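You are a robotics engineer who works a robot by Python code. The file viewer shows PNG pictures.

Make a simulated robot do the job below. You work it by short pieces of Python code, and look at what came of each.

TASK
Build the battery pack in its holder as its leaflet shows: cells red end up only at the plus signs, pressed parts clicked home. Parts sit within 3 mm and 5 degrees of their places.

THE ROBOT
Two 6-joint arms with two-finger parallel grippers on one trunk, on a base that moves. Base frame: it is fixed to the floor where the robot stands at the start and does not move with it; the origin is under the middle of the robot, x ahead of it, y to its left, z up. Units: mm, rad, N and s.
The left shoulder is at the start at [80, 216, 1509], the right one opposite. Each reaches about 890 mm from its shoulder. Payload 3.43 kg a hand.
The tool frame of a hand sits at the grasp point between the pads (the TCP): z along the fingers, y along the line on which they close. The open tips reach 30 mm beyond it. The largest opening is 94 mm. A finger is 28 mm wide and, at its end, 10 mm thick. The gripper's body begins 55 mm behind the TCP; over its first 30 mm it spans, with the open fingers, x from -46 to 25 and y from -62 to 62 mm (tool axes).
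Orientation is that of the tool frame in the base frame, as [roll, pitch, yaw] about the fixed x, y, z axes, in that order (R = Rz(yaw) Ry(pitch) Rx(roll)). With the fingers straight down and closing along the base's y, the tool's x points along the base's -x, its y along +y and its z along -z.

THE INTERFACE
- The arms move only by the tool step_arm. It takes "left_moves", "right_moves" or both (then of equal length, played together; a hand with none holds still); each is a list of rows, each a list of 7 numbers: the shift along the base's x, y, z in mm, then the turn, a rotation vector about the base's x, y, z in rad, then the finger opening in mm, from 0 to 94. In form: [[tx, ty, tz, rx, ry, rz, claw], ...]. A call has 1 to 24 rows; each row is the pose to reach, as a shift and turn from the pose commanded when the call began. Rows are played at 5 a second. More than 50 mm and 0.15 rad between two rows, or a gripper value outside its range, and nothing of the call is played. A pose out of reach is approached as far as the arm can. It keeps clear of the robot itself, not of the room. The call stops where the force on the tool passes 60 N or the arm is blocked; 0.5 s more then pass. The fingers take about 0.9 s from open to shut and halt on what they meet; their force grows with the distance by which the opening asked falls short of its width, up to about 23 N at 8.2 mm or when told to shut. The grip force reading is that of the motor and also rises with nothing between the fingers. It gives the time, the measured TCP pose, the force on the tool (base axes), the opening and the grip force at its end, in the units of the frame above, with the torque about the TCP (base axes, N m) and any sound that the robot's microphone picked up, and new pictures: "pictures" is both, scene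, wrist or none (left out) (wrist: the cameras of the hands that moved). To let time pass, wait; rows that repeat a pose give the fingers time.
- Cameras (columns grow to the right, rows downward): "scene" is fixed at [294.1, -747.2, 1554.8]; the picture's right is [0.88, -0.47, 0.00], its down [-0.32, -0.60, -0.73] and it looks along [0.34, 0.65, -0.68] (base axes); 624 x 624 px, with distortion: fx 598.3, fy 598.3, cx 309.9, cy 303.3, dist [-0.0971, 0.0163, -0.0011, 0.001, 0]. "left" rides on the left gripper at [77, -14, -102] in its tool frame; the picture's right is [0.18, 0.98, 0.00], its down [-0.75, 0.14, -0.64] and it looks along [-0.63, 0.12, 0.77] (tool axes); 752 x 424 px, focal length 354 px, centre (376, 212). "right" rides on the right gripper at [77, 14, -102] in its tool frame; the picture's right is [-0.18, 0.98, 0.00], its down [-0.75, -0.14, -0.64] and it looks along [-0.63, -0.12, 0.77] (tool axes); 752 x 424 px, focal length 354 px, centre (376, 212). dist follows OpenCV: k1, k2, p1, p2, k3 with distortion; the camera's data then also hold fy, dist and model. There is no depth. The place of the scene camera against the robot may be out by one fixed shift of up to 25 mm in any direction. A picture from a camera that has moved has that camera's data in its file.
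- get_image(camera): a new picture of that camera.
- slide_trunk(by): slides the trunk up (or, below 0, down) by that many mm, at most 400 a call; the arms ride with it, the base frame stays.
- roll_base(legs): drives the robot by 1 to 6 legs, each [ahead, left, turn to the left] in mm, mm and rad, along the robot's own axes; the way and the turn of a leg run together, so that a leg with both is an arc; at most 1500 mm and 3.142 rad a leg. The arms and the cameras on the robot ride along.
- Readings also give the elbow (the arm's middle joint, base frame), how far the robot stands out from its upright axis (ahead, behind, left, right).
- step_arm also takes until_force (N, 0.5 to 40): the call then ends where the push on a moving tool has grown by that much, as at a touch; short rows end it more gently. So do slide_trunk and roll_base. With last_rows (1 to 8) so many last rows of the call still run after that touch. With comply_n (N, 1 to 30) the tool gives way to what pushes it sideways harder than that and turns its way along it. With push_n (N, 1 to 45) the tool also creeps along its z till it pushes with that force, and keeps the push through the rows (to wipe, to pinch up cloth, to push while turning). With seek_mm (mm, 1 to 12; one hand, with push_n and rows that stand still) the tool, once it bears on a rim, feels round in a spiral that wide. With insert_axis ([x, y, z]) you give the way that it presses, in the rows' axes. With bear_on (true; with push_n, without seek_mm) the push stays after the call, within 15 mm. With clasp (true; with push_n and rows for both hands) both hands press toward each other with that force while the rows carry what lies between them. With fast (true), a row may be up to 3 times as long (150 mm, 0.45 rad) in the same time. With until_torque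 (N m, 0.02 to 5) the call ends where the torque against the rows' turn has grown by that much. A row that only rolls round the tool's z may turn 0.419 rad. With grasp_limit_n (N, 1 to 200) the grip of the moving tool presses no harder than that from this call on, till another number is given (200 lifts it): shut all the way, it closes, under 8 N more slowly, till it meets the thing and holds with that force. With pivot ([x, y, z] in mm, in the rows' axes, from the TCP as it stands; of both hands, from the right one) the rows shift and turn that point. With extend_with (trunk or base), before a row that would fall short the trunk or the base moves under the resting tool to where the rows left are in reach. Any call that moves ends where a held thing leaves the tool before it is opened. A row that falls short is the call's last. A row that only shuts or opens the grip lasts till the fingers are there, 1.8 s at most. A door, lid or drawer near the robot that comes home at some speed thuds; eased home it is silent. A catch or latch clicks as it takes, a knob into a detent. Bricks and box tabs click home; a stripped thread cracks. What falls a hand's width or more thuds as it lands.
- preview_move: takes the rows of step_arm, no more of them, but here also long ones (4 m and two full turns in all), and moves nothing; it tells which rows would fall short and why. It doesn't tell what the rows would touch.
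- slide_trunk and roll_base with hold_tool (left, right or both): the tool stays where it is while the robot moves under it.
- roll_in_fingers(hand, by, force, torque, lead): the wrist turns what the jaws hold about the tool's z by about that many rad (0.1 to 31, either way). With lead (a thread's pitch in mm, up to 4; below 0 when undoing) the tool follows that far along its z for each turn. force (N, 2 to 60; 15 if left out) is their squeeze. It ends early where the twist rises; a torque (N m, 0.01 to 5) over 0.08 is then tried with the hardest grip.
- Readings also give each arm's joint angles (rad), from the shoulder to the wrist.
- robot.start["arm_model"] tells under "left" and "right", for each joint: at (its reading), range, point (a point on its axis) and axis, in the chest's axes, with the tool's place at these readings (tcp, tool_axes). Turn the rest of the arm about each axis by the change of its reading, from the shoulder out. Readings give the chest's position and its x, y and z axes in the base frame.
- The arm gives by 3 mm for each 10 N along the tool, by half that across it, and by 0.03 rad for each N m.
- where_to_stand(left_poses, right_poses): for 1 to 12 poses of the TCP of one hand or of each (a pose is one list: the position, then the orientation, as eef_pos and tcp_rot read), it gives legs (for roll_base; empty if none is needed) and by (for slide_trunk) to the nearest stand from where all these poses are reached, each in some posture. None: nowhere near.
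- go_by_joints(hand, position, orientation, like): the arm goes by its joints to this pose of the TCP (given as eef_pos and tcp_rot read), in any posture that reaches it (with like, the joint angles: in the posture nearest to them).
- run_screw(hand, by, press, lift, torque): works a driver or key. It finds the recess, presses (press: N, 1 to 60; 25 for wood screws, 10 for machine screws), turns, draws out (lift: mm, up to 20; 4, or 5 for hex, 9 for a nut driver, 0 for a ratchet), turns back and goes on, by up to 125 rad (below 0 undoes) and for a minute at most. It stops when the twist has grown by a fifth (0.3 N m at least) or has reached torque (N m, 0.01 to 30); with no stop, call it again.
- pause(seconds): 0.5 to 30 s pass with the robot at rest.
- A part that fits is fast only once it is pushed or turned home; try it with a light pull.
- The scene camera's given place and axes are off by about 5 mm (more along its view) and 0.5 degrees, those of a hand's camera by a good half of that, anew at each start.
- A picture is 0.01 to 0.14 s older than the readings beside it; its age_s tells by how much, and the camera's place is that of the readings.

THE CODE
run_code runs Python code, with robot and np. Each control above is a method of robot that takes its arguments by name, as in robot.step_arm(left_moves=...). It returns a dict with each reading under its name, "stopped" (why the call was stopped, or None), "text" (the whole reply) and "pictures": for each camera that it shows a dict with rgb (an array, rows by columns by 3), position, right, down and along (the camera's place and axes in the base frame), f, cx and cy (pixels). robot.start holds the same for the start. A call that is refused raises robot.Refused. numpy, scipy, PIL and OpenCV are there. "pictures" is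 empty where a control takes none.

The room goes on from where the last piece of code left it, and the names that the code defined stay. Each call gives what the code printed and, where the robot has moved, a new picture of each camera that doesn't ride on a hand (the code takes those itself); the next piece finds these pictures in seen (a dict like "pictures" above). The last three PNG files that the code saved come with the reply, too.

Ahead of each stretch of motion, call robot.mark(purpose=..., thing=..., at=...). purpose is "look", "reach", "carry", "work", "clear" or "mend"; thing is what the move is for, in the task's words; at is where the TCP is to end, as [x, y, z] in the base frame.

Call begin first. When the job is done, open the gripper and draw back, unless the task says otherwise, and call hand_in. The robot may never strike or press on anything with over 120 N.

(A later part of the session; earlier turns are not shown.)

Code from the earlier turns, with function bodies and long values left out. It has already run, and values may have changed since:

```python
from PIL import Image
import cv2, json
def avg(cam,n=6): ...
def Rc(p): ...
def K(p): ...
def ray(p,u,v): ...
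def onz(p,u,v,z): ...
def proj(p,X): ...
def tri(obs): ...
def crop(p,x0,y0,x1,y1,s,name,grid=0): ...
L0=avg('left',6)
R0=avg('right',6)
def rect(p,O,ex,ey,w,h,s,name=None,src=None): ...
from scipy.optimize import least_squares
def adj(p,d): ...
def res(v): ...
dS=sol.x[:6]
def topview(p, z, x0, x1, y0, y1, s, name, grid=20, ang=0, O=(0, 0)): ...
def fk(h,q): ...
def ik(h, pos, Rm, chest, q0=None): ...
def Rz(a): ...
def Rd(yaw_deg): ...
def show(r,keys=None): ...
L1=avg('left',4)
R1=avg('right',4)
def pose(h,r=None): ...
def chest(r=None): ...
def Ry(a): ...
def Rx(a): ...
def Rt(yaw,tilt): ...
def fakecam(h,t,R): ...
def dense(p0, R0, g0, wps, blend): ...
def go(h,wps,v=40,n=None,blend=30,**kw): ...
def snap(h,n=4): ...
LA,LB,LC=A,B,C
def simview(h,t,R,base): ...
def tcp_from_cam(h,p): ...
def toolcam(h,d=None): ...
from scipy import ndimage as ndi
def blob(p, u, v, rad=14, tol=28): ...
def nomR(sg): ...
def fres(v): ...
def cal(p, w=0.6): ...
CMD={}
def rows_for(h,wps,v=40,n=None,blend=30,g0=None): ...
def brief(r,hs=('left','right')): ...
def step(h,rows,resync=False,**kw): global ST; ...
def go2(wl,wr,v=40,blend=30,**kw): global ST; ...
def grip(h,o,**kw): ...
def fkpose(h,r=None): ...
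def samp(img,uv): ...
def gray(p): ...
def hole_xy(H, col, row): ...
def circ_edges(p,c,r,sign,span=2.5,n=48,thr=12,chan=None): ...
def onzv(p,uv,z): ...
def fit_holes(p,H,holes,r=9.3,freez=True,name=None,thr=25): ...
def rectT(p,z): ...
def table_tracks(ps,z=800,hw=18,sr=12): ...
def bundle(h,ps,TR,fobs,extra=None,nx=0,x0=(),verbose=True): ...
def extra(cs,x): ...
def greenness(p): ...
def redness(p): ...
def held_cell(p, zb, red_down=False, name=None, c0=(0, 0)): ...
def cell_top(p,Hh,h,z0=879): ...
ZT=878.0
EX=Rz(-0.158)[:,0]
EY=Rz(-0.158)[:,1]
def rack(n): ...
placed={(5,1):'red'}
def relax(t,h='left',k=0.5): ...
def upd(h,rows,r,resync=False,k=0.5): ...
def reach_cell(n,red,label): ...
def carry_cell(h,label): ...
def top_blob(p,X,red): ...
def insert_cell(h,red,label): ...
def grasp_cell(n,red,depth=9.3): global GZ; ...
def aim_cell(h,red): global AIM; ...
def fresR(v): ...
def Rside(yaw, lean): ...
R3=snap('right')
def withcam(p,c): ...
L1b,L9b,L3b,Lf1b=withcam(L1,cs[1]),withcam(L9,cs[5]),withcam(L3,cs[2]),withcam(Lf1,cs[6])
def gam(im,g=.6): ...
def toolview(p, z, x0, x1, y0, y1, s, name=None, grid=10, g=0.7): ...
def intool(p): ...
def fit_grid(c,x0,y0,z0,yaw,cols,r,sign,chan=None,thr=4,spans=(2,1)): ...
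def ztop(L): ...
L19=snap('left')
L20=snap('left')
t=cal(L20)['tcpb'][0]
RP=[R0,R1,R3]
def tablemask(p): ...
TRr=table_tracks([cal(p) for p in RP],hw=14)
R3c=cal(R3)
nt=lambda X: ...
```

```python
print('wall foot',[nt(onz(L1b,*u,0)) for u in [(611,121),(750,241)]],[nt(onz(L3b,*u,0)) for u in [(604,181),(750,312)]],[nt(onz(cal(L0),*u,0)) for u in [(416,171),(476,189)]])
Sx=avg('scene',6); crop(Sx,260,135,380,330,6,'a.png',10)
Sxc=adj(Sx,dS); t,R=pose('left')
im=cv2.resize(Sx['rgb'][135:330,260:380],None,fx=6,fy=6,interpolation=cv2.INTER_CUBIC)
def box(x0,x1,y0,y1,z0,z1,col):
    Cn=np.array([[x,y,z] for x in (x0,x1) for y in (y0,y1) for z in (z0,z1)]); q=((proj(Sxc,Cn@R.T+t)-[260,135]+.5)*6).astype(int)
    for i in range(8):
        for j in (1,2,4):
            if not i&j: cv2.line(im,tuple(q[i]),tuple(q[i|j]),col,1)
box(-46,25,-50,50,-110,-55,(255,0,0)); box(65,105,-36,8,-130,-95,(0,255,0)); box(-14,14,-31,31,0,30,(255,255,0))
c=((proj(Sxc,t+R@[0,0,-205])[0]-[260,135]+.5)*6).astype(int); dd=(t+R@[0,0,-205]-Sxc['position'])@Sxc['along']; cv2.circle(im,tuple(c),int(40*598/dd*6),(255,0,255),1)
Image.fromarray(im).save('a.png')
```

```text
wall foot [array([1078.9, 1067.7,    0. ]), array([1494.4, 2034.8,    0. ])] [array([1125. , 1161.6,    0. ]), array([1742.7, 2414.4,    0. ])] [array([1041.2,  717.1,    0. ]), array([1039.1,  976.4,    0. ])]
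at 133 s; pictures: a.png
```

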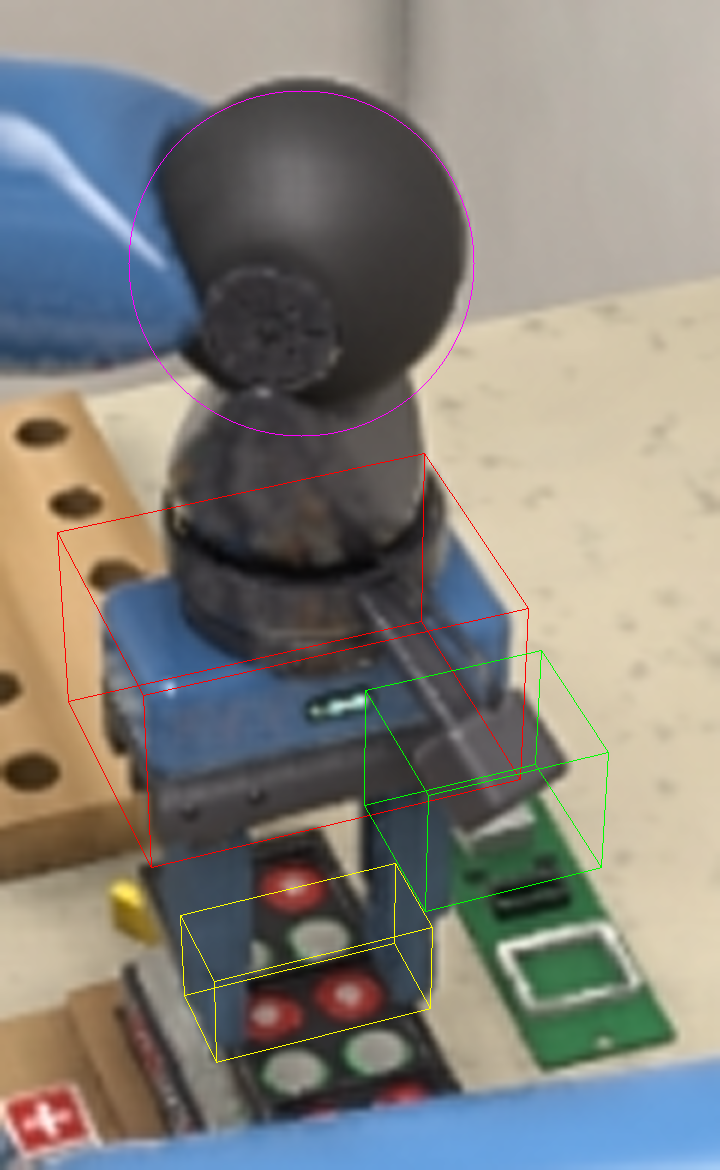

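```python
def NT(n,t,z): return EX*n+EY*t+np.array([0,0,z])
CMD['left']=(CMD['left'][0]+[0,-1,-15],CMD['left'][1]); p0=CMD['left'][0]
wps=[((p0[0],p0[1],946),None,43),(NT(760,55,955),Rd(5),43),(NT(895,72,945),Rd(-82),43)]
rows=rows_for('left',wps,n=24,blend=[8,30]); print(np.abs(np.diff(np.r_[0,rows[:,5]])).max(),rows[:3].round(2))
print(robot.preview_move(left_moves=rows.tolist())['text'])
robot.mark(purpose='reach',thing='far orange plate',at=[965,-142,833])
step('left',rows,resync=True)
L21=snap('left'); L21c=cal(L21); crop(L21,0,0,752,424,2,'a.png')
topview(L21c,801,-35,35,-35,35,12,'b.png',10,np.radians(-19),(965,-142));
```

```text
0.13426713413180824 [[ 0.000e+00  0.000e+00  1.813e+01  0.000e+00  0.000e+00  0.000e+00
   4.300e+01]
 [ 2.920e+00  7.500e-01  4.752e+01 -0.000e+00  0.000e+00 -3.000e-02
   4.300e+01]
 [ 1.477e+01  3.810e+00  4.963e+01 -0.000e+00  0.000e+00 -1.700e-01
   4.300e+01]]
every row is in reach
left t 137.7 pos [894.3, -69.1, 944.2] rot [3.138, -0.006, 1.704] F [0.2, -0.4, 0.0] T [0.04, -0.01, 0.03] open 42.8 grip 0.1
   meas-cmd [-0.9  0.6 -0.8] [ 0.0064 -0.0027 -0.0064]
at 138 s; pictures: scene, a.png, b.png
```

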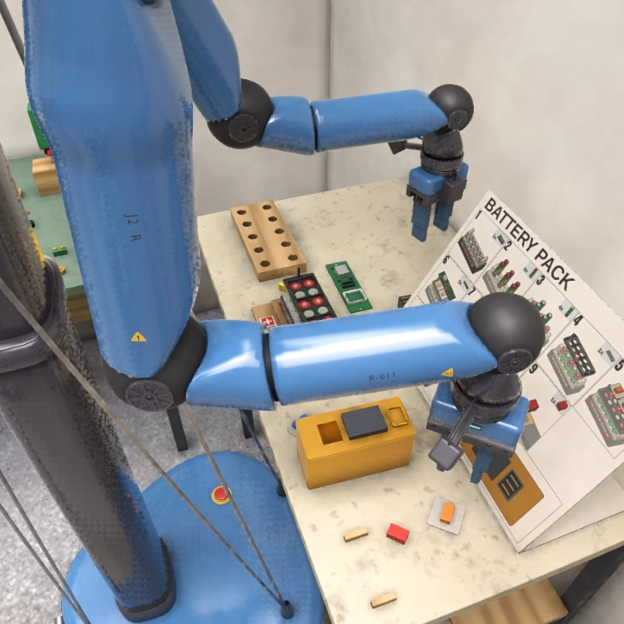

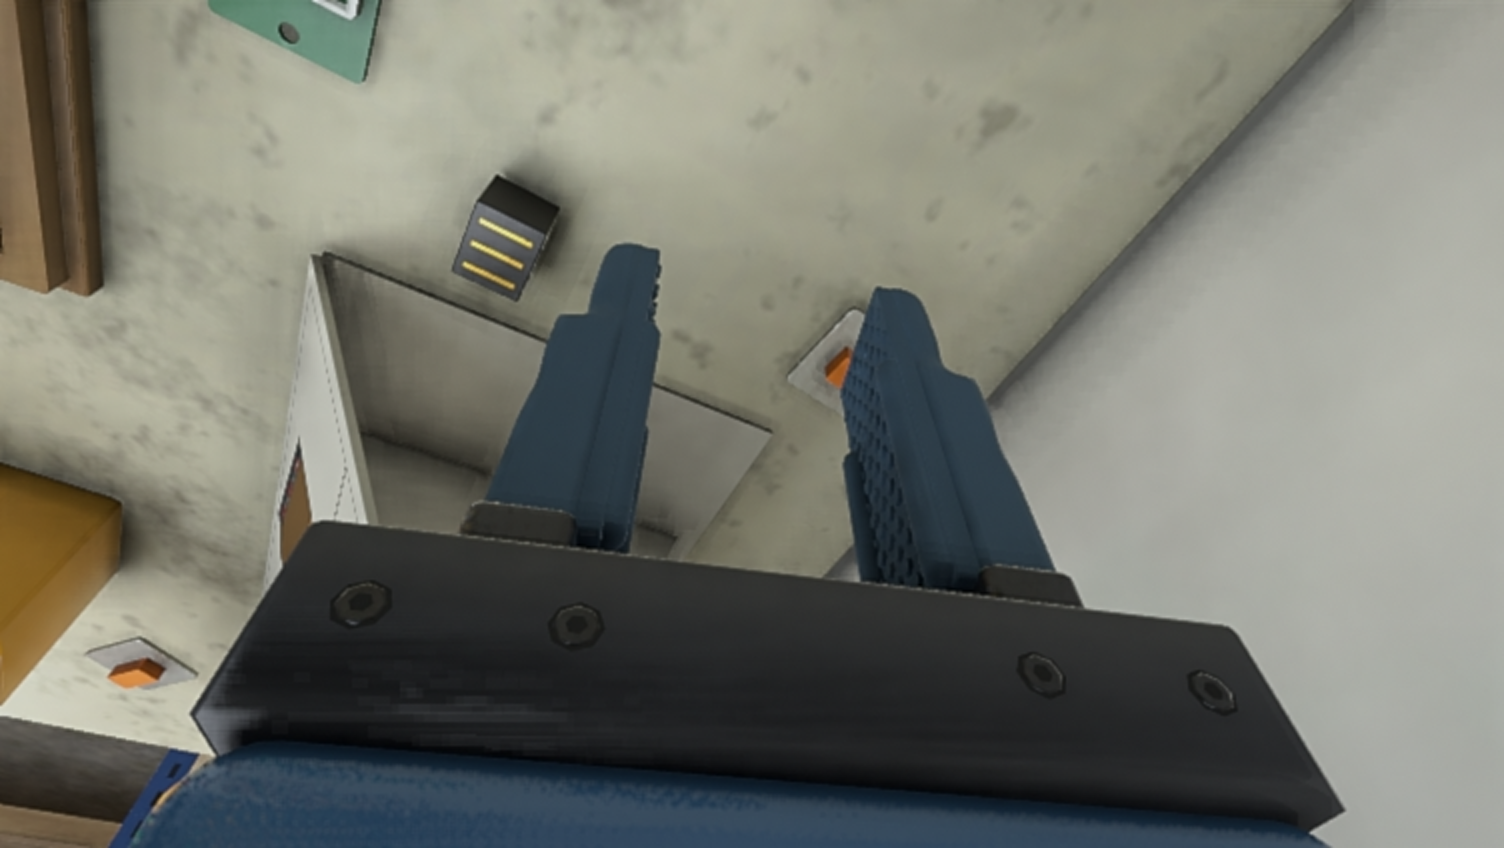

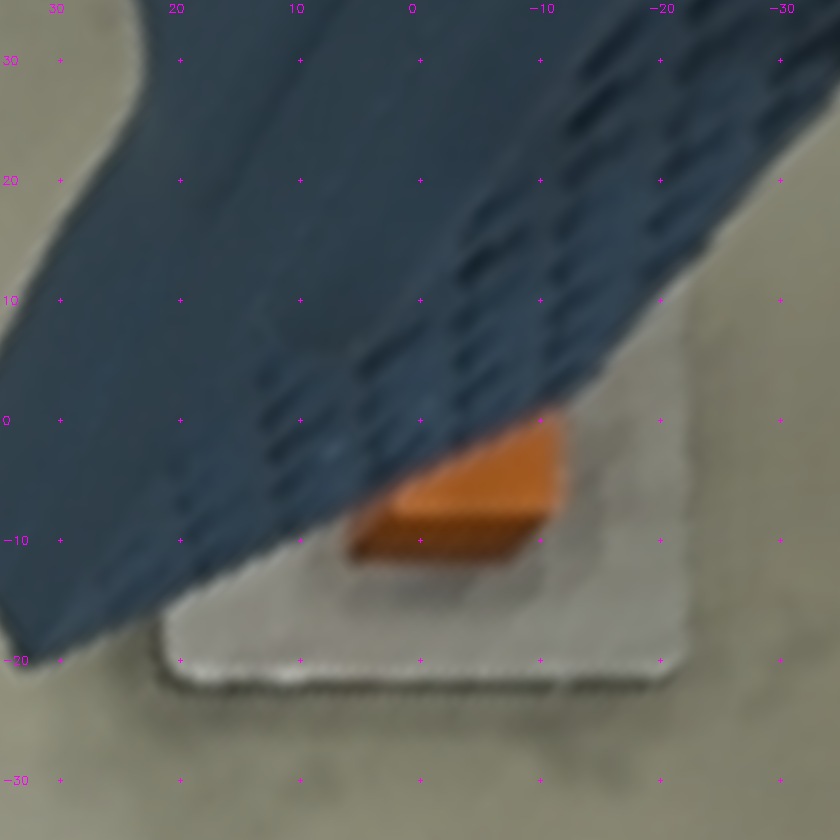

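```python
PF=np.array([965.4,-142.5,0]); fdir=np.array([np.cos(np.radians(-109.1)),np.sin(np.radians(-109.1)),0])
GF=PF-2.5*fdir; RF=Rt(-109.1,12)
ch=chest(); print(ik('left',GF+[0,0,835],RF,ch-[0,0,95,0])[:2])
CMD['right']=pose('right')
robot.mark(purpose='reach',thing='both orange plates',at=[GF[0],GF[1],835])
go2([(NT(958,48,946),Rt(-100,8),42),(GF+[0,0,946]-3*EX,RF,40)],[((641.6,-479.4,948),Rd(38.1),26)],v=26,blend=20)
r=robot.slide_trunk(by=-95); ST=r; brief(r); print(r['chest position'],r['left_joint angles'])
for h in ('left','right'): CMD[h]=(.5*(CMD[h][0]+[0,0,-95])+.5*pose(h)[0],CMD[h][1])
L22=snap('left'); L22c=cal(L22); R4=snap('right'); R4c=cal(R4); print(L22c['tcpb'][0],R4c['tcpb'][0])
crop(L22,0,0,752,424,2,'a.png')
a=topview(L22c,801,-35,35,-35,35,11,None,10,np.radians(-19.1),PF[:2]); b=topview(R4c,801,-35,35,-35,35,11,None,10,np.radians(38.1),(641.6,-479.4))
Image.fromarray(np.hstack([a,b])).save('b.png')
```

```text
(array([-0.13523542,  0.66056022,  0.        ,  0.65541025,  0.2157822 ,
       -1.32840786, -1.65532535]), np.float64(3.732905516894328e-13))
left t 140.1 pos [963.3, -138.4, 945.4] rot [3.141, 0.206, 1.24] F [0.2, -0.4, -0.8] T [0.04, -0.04, 0.02] open 40.6 grip 0.0
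right t 140.1 pos [641.3, -479.9, 948.1] rot [3.14, 0.003, -2.48] F [0.4, 0.9, -0.4] T [0.01, -0.01, 0.01] open 26.3 grip 0.1
   meas-cmd [ 0.   1.3 -0.6] [ 0.0031 -0.0017  0.0027]
   meas-cmd [-0.3 -0.5  0.1] [ 0.0031 -0.0014 -0.0034]
left t 141.8 pos [963.3, -138.6, 852.2] rot [3.141, 0.206, 1.241] F [0.2, 0.2, -0.4] T [-0.01, 0.01, 0.0] open 40.6 grip 0.1
right t 141.8 pos [639.9, -479.9, 854.3] rot [-3.141, 0.003, -2.48] F [0.4, -0.2, -0.3] T [0.0, 0.01, 0.0] open 26.3 grip 0.0
[339.4, -135.8, 1414.1] [-0.136, 0.611, 0.0, 0.805, 0.208, -1.422, -1.63]
[ 963.26830153 -138.58512116  852.46684413] [ 639.54035142 -479.2763431   854.35706032]
at 142 s; pictures: scene, a.png, b.png
```

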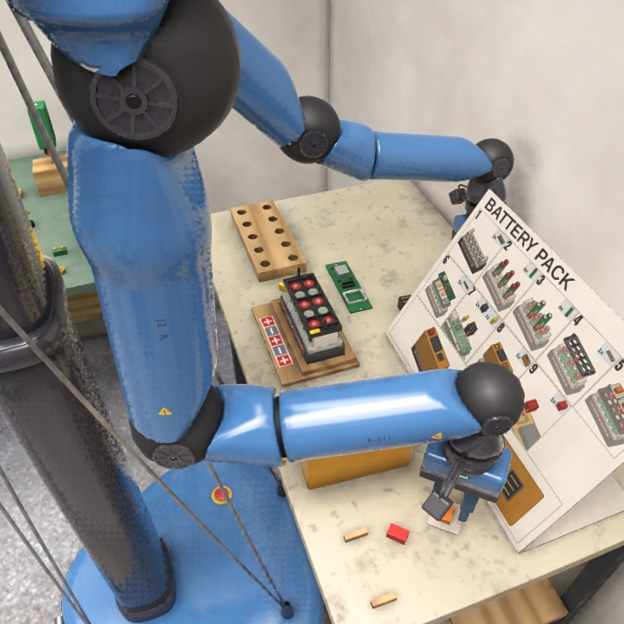

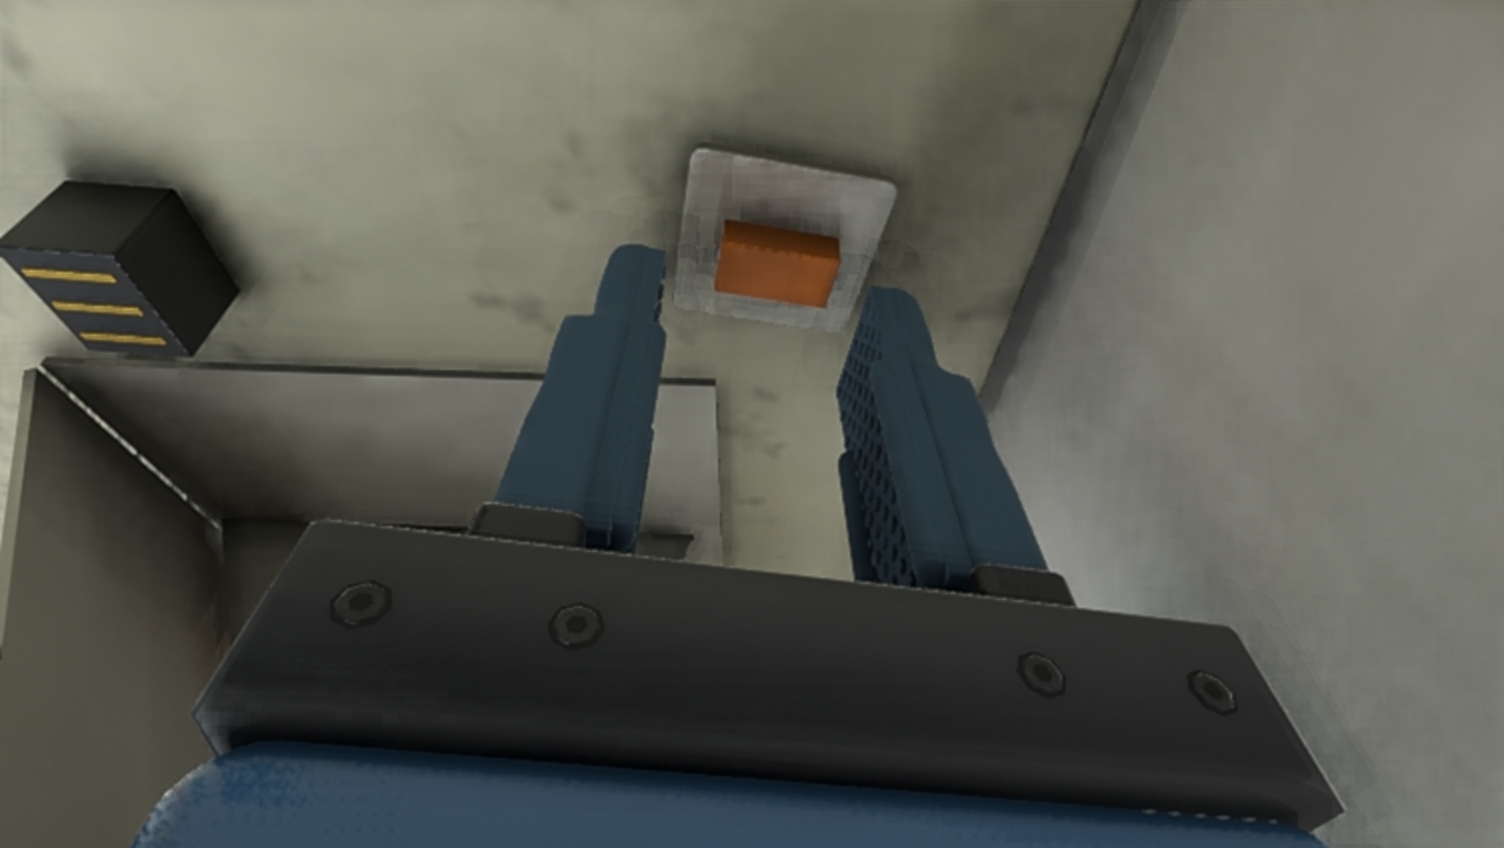

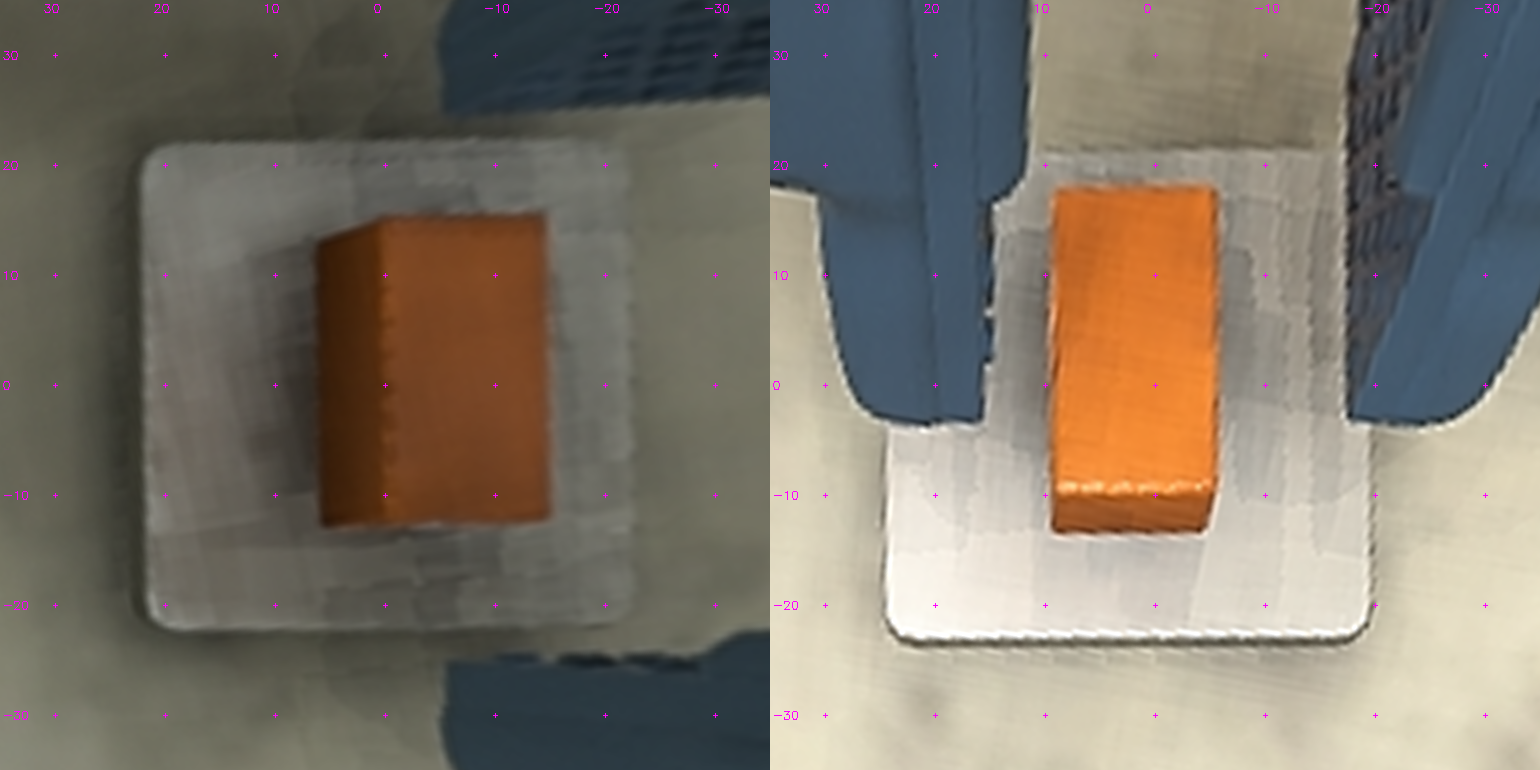

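```python
def step2(a,b,resync=False,**kw):
    global ST
    a=np.array(a,float); b=np.array(b,float)
    r=robot.step_arm(left_moves=a.tolist(),right_moves=b.tolist(),**kw); ST=r; brief(r); upd('left',a,r,resync); upd('right',b,r,resync); return r
dl=np.array([2.7,-1.8,-17.3]); dr=np.array([-.1,1.4,-20.8]); wl,wr=np.radians(.1),np.radians(.5)
a=[[dl[0],dl[1],dl[2]*k,0,0,wl,o] for k,o in [(.45,38),(.85,38),(1,38),(1,17),(1,17),(1,17)]]
b=[[dr[0],dr[1],dr[2]*k,0,0,wr,o] for k,o in [(.45,26),(.85,26),(1,26),(1,5),(1,5),(1,5)]]
step2(a,b)
L23=snap('left'); L23c=cal(L23); R5=snap('right'); R5c=cal(R5); print(L23c['tcpb'][0],R5c['tcpb'][0])
a=topview(L23c,801,-35,35,-35,35,11,None,10,np.radians(-19.1),PF[:2]); b=topview(R5c,801,-35,35,-35,35,11,None,10,np.radians(38.6),(639.65,-477.9))
Image.fromarray(np.hstack([gam(a,.7),b])).save('b.png')
```

```text
left t 143.7 pos [966.7, -140.9, 835.3] rot [3.141, 0.208, 1.24] F [0.2, 0.2, 4.5] T [0.07, 0.04, 0.01] open 25.1 grip 19.3
right t 143.7 pos [638.6, -478.3, 833.0] rot [-3.14, 0.004, -2.471] F [0.2, -0.2, 0.8] T [0.01, -0.06, -0.01] open 13.1 grip 18.8
  stopped: None {'left_mean force': [-0.09, 0.06, 3.44], 'right_mean force': [0.41, 0.09, 0.59]}
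   meas-cmd [ 0.7 -0.3  1.1] [-0.0004 -0.0002 -0.0004]
   meas-cmd [-2.   0.1  0.1] [-0.0003 -0.0034 -0.0014]
[ 966.60986389 -140.62251024  835.62193419] [ 638.32873011 -477.65670633  833.39488716]
at 144 s; pictures: scene, b.png
```

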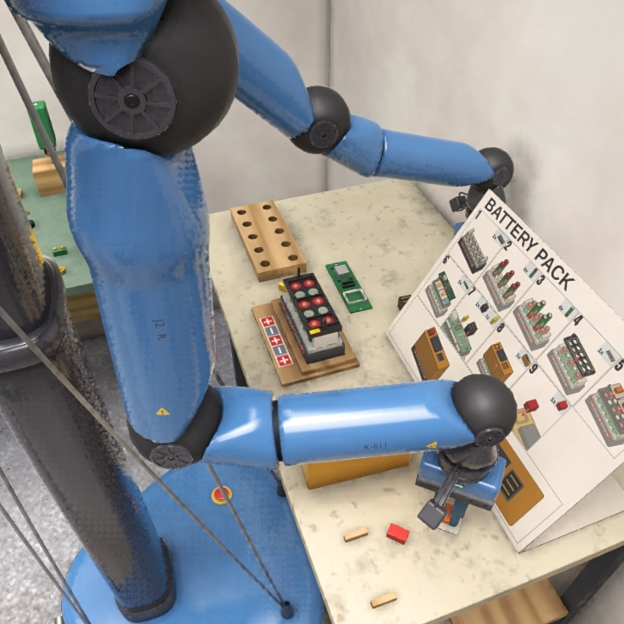

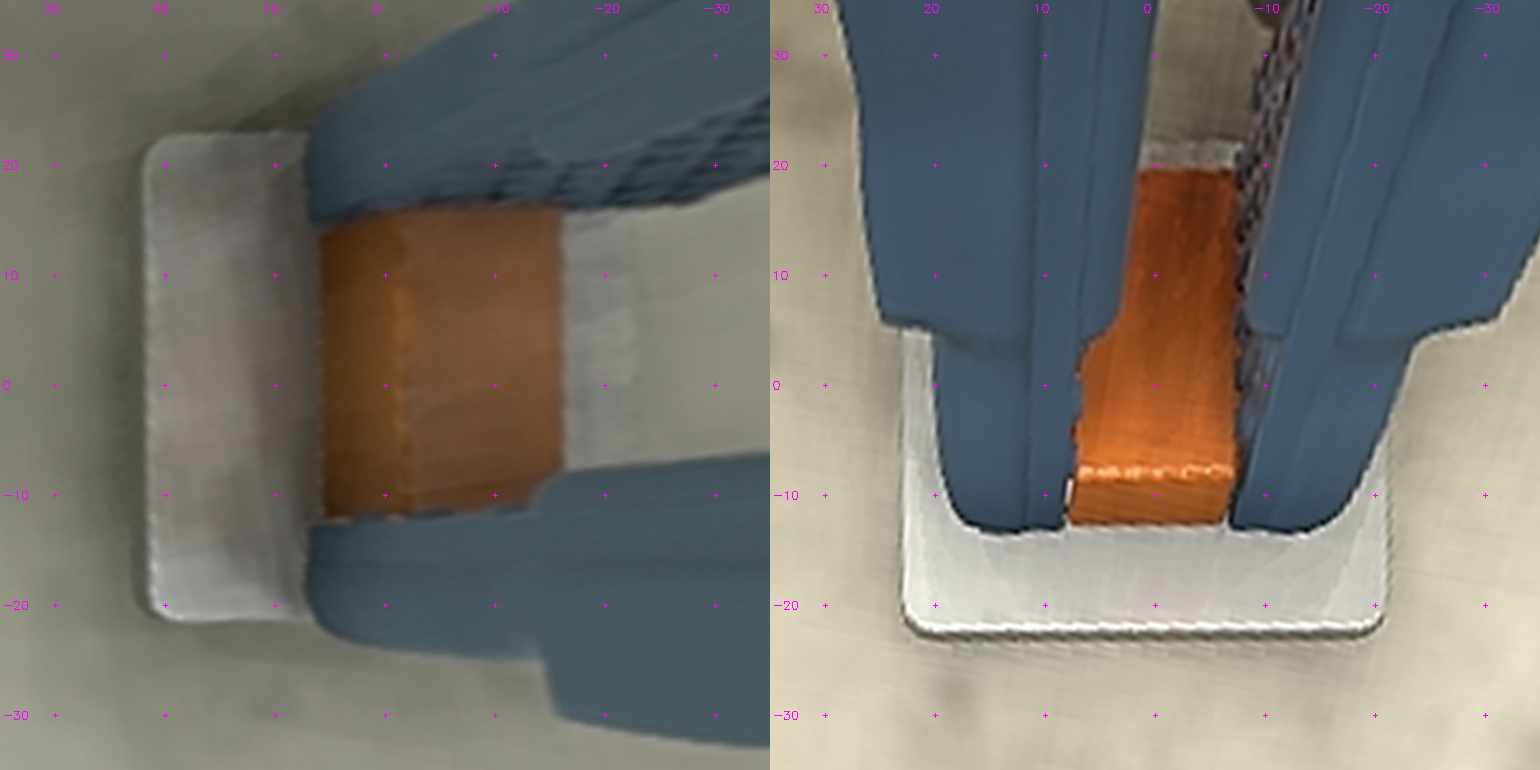

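```python
def inhand(pc,ctr,yaw_deg):
    t,R=pc['tcpb']; return R.T@(np.array(ctr)-t),R.T@Rz(np.radians(yaw_deg))
HOLD={}
HOLD['left']=inhand(L23c,np.r_[PF[:2],800]+Rz(np.radians(-19.1))@[.7,-.5,0],-18.9)
HOLD['right']=inhand(R5c,np.array([639.65,-477.9,800])+Rz(np.radians(38.6))@[-.1,.7,0],38.7)
print(HOLD)
def tcp_for(h,ctr,yaw_deg):
    R=Rz(np.radians(yaw_deg))@HOLD[h][1].T; return np.array(ctr)-R@HOLD[h][0],R
HC=np.array([640.5,-95.0,0]); HY=-9.0
def HL(x,y,z): return HC+Rz(np.radians(HY))@[x,y,0]+[0,0,z]
tl,Rl=tcp_for('left',HL(0,36,893),HY); tr,Rr=tcp_for('right',HL(0,-150,906),HY); print(tl,tr)
pl,pr=CMD['left'][0],CMD['right'][0]
wl=[(pl+[0,0,16],None,17),(NT(945,58,905),None,17),(NT(760,55,948),Rl,17),(tl+[0,0,20],None,17),(tl,None,17)]
wr=[(pr+[0,0,30],None,5),(np.array([638,-470,938]),Rd(28),5),(tr,Rr,5)]
robot.mark(purpose='carry',thing='both orange plates',at=(tl-[0,0,15]).tolist())
go2(wl,wr,v=38,blend=22)
L24=snap('left'); L24c=cal(L24); R6=snap('right'); R6c=cal(R6)
crop(L24,0,0,752,424,2,'a.png'); crop(R6,0,0,752,424,2,'c.png')
def hview(pc,z,name=None,x=45,y0=-85,y1=85,s=9,g=.7):
    im=gam(topview(pc,z,-x,x,y0,y1,s,None,10,np.radians(HY),HC[:2]),g)
    if name: Image.fromarray(im).save(name)
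    return im
hview(L24c,878,'b.png');
```

```text
{'left': (array([ 4.77950225,  0.14857153, 35.40077349]), array([[ 1.68335214e-03,  9.78232684e-01, -2.07504175e-01],
       [ 9.99998573e-01, -1.61652150e-03,  4.91631391e-04],
       [ 1.45494933e-04, -2.07504707e-01, -9.78234009e-01]])), 'right': (array([-0.62035399, -0.27774596, 33.39857866]), array([[-0.99998281,  0.00334021, -0.00481963],
       [ 0.00334536,  0.99999384, -0.00106173],
       [ 0.00481605, -0.00107784, -0.99998782]]))}
[646.38963903 -56.78019129 928.62193419] [ 616.31357737 -242.71926459  939.39488716]
left t 146.8 pos [646.6, -54.9, 926.7] rot [-3.139, 0.211, 1.417] F [0.5, 0.0, -0.4] T [-0.02, -0.01, -0.03] open 25.1 grip 19.4
right t 146.8 pos [616.1, -241.9, 938.8] rot [-3.137, 0.0, 2.982] F [0.1, 0.6, -0.3] T [0.01, -0.04, 0.0] open 13.1 grip 19.4
   meas-cmd [ 0.2  1.9 -1.9] [-0.0015  0.0033  0.0044]
   meas-cmd [-0.2  0.8 -0.6] [-0.0027  0.0053  0.0008]
at 147 s; pictures: scene, a.png, c.png, b.png
```

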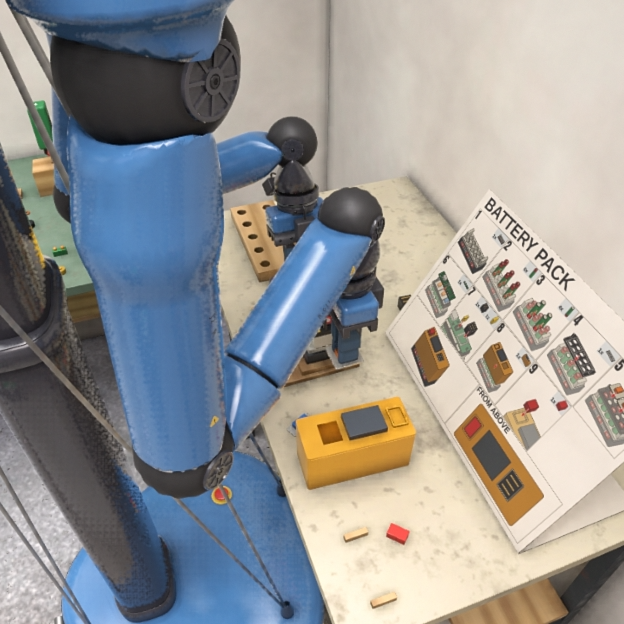

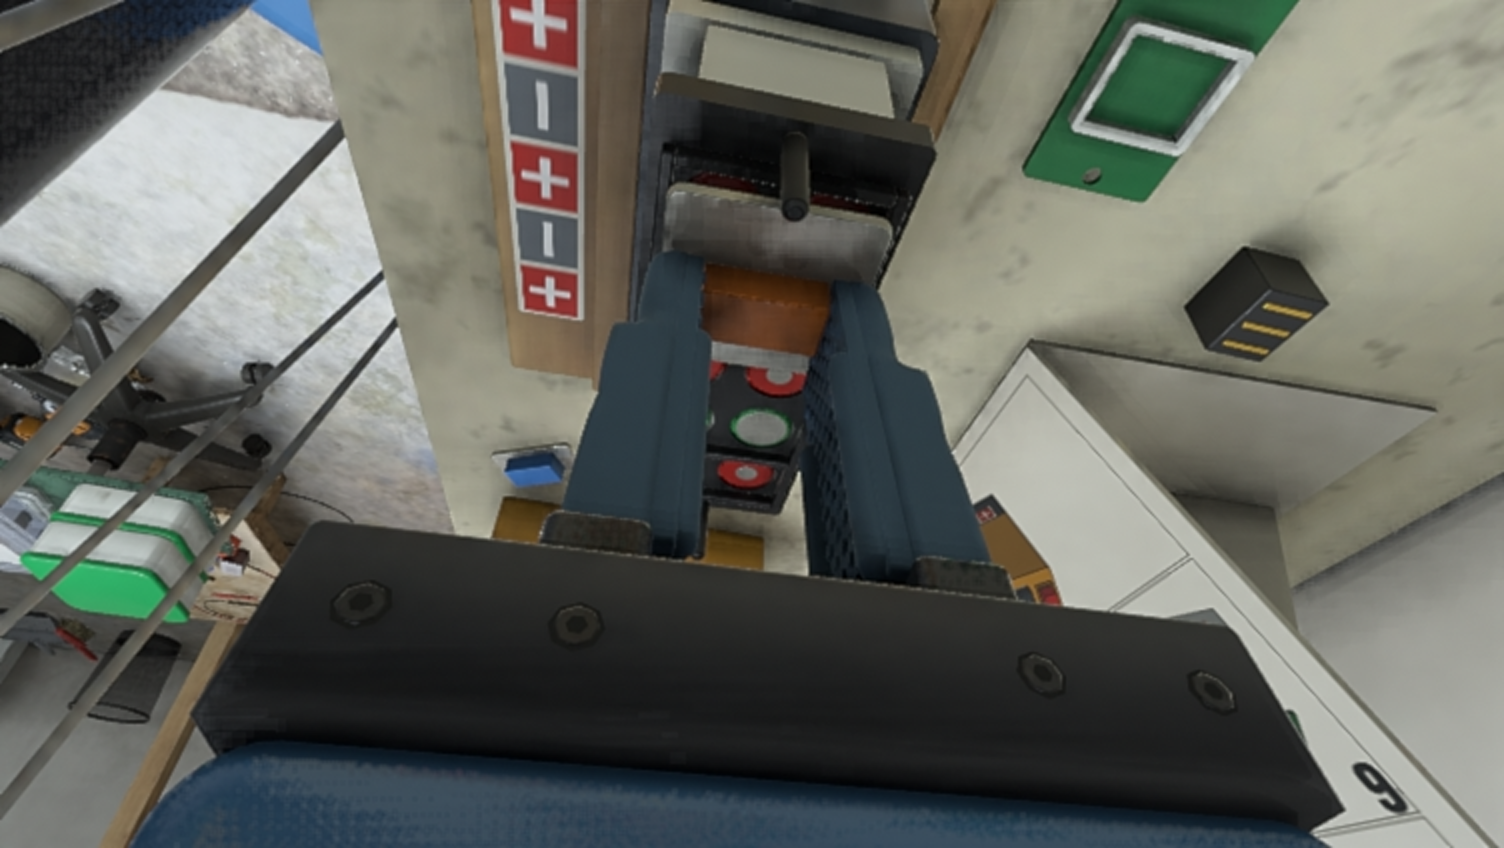

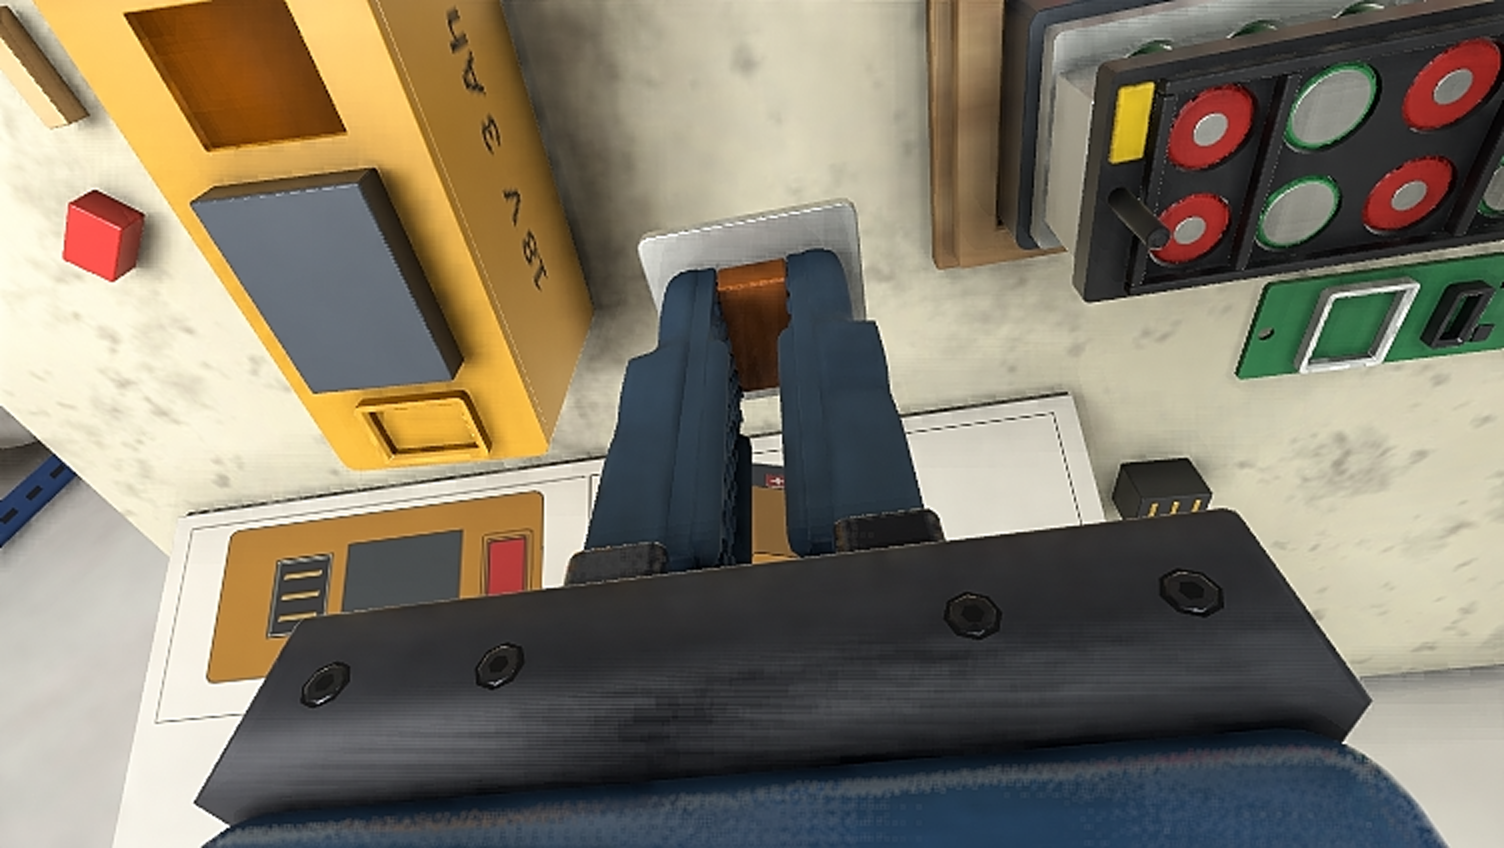

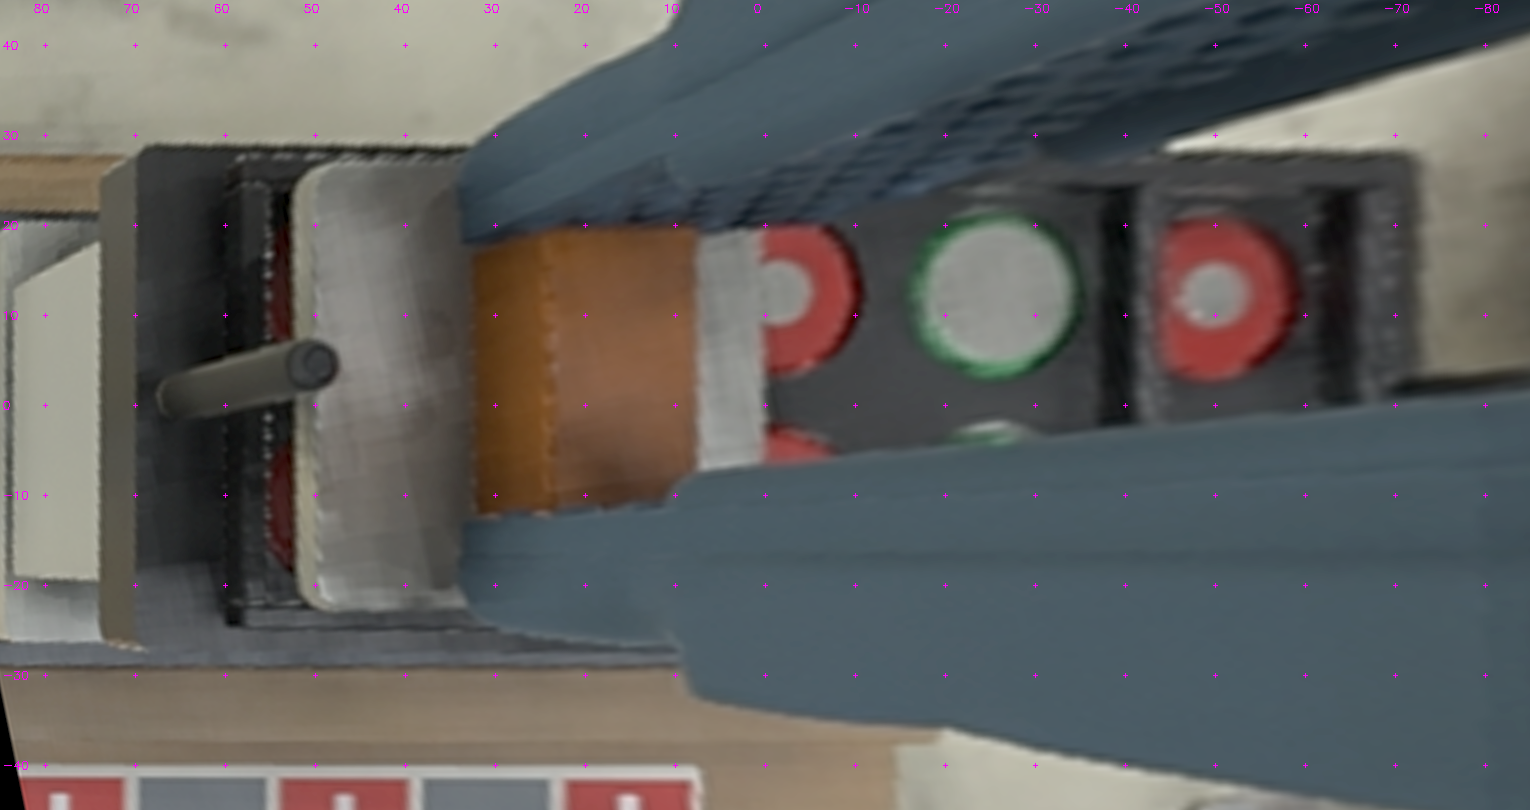

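```python
def seg_edges(p,A,B,sign,span,chan=None,n=None,thr=3,sm=2.0):
    # edge points along the horizontal segment A-B; sign +1: brighter to the left of A->B, -1 darker, 0 either
    g=gray(p) if chan is None else chan; A=np.array(A,float); B=np.array(B,float); L=np.linalg.norm(B-A); e=(B-A)/L; nn=np.array([-e[1],e[0],0])
    n=n or max(int(L),4); ss=np.arange(-span,span+.01,.1)
    X=A+np.linspace(0,L,n)[:,None,None]*e+ss[None,:,None]*nn
    uv=proj(p,X.reshape(-1,3)).reshape(n,-1,2); v=samp(g,uv); v=ndi.uniform_filter1d(v,3,axis=0,mode='nearest')
    dv=ndi.gaussian_filter1d(v,sm,axis=1,order=1,mode='nearest')*10; dv=np.abs(dv) if sign==0 else dv*sign
    k=dv.argmax(1); ok=(k>1)&(k<len(ss)-2)&(dv[np.arange(n),k]>thr)
    return uv[np.arange(n),k][ok],ss[k][ok]
def prof(pc,z,A,B,O=None,yaw=None,span=2,sign=0,chan=None):
    # median offset of an edge, given in a local frame; returns its local place
    O=HC if O is None else O; Rm=Rz(np.radians(HY if yaw is None else yaw)); W=lambda a:np.r_[O[:2],z]+Rm@np.r_[a,0]
    uv,s=seg_edges(pc,W(A),W(B),sign,span,chan)
    if len(uv)==0: return None
    Q=(onzv(pc,uv,z)-np.r_[O[:2],z])@Rm; return np.median(Q[:,:2],axis=0).round(2),round(float(np.std(s)),2),len(s)
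t,R=L24c['tcpb']; zb=(t+R@HOLD['left'][0])[2]; print(t,zb,HC+0, (Rz(np.radians(HY)).T@(t+R@HOLD['left'][0]-HC)).round(2))
a=hview(L24c,zb+2.8,None,x=32,y0=5,y1=75,s=12); b=hview(L24c,879.2,None,x=32,y0=20,y1=80,s=12)
Image.fromarray(np.hstack([a,b])).save('a.png')
print([ (Rz(np.radians(HY)).T@(onz(L24c,*blob(L24,*u,tol=35)[0],z)-HC)).round(2) for u in [(380,213),(372,236.5)] for z in (878,879.2)])
```

```text
[646.83461462 -55.14807189 926.84496944] 891.2304545369076 [640.5 -95.    0. ] [1.7000e-01 3.7580e+01 8.9123e+02]
[array([ 12.23, -25.37, 878.  ]), array([ 11.96, -23.86, 879.2 ]), array([ 12.25, -49.57, 878.  ]), array([ 11.98, -47.84, 879.2 ])]
at 147 s; pictures: a.png
```

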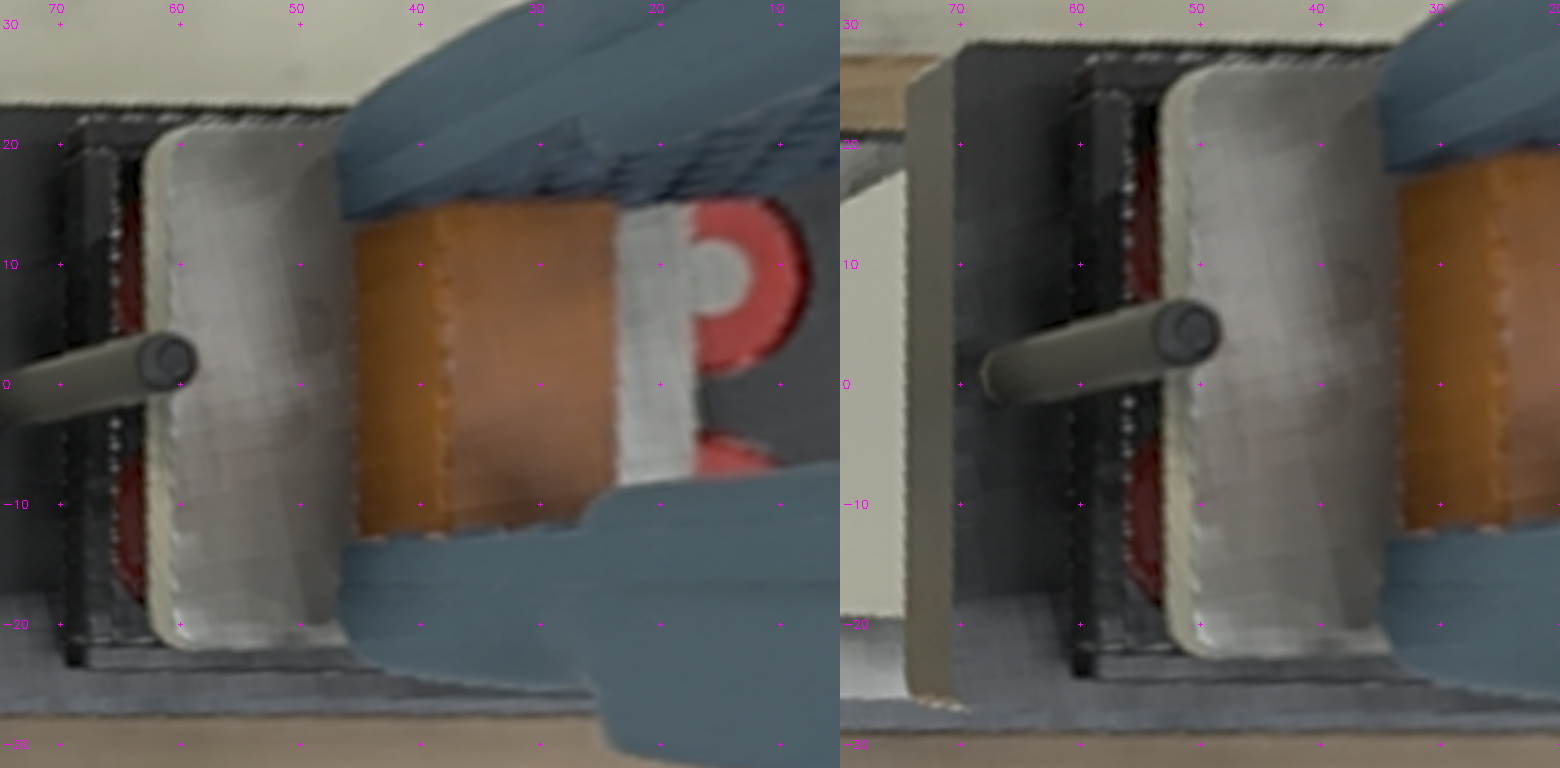

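```python
d=Rz(np.radians(HY))@[.45,-2.75,0]; w=np.radians(-1.1)
robot.mark(purpose='carry',thing='far orange plate',at=(CMD['left'][0]+d+[0,0,-12]).tolist())
r=step('left',[[d[0],d[1],z,0,0,w,17] for z in (-2.5,-5,-8,-10.5,-12.5,-13.5)],until_force=3)
L25=snap('left'); L25c=cal(L25); t,R=L25c['tcpb']; print(t,(t+R@HOLD['left'][0]))
hview(L25c,882,'b.png');
```

```text
left t 148.2 pos [646.7, -58.9, 918.2] rot [3.139, 0.212, 1.398] F [0.1, 0.4, 0.1] T [-0.04, 0.02, 0.0] open 25.1 grip 19.4
  stopped: stopped in row 5 (left hand): the force on the tool changed by as much as was asked; the commanded pose now lies on the row's line, as far along as the tool got {'stopped in row 5 (left hand)': "the force on the tool changed by as much as was asked; the commanded pose now lies on the row's line, as far along as the tool got"}
   meas-cmd [ 0.2 -0.3  4. ] [-0.0026 -0.0032  0.0035]
[647.0050664  -59.21341518 918.58279865] [646.74231249 -61.96538699 882.96766014]
at 148 s; pictures: scene, b.png
```

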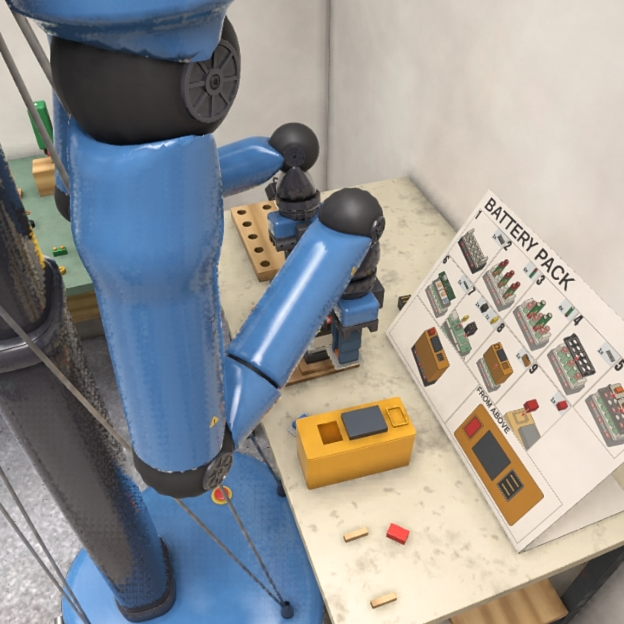

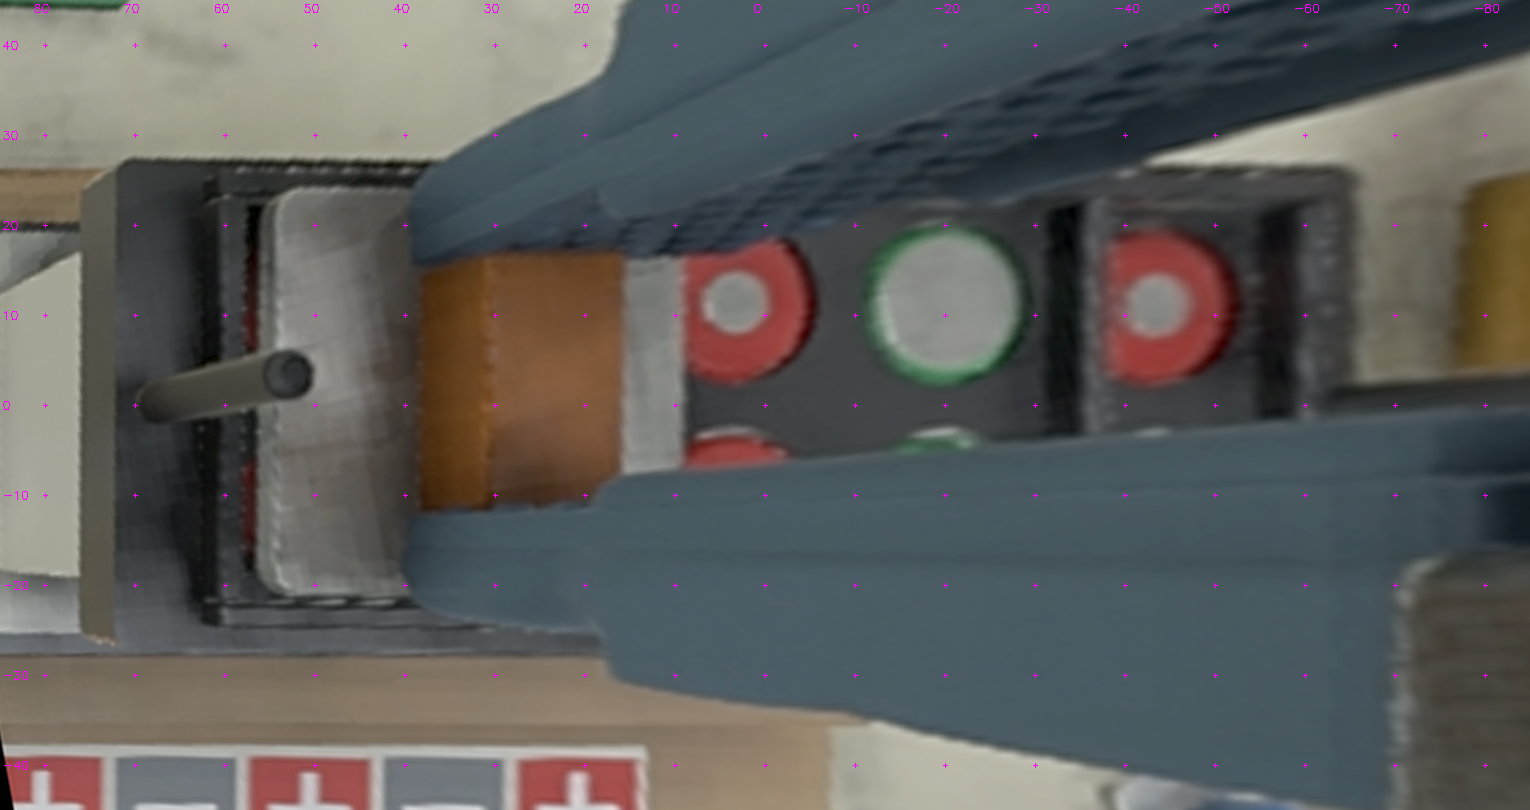

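```python
loc=lambda X:(Rz(np.radians(HY)).T@(X-HC)).round(2)
def frame_from_tops(pc,ks,z0=878.5,verbose=True):
    # place, height and turn of the frame from the visible cell tops
    obs=[]
    for k in ks:
        X=HL((k[1]-.5)*24,(3-k[0])*24,z0); c=top_blob(pc,X,placed[k]=='red')
        if c is not None: obs.append((k,c))
    def f(v): return np.r_[np.concatenate([(onz(pc,*c,v[2])-hole_xy(v,*k))[:2] for k,c in obs])/.25,(v[2]-z0)/1.2,(v[3]-np.radians(HY))/.01]
    s=least_squares(f,np.r_[HC[:2],z0,np.radians(HY)])
    if verbose: print('frame',loc(s.x[:3]),'yaw',np.degrees(s.x[3]).round(2),[k for k,c in obs],(s.fun[:-2]*.25).round(1))
    return s.x
F=frame_from_tops(L25c,[(3,1),(4,1),(5,1)])
a=hview(L25c,885.8,None,x=32,y0=5,y1=75,s=12); b=hview(L25c,F[2]+4,None,x=32,y0=20,y1=80,s=12)
Image.fromarray(np.hstack([a,b])).save('a.png')
```

```text
frame [ 8.0000e-02 -1.0000e-01  8.7884e+02] yaw -9.09 [(3, 1), (4, 1)] [ 0.1  0.1 -0.1 -0.1]
at 148 s; pictures: a.png
```

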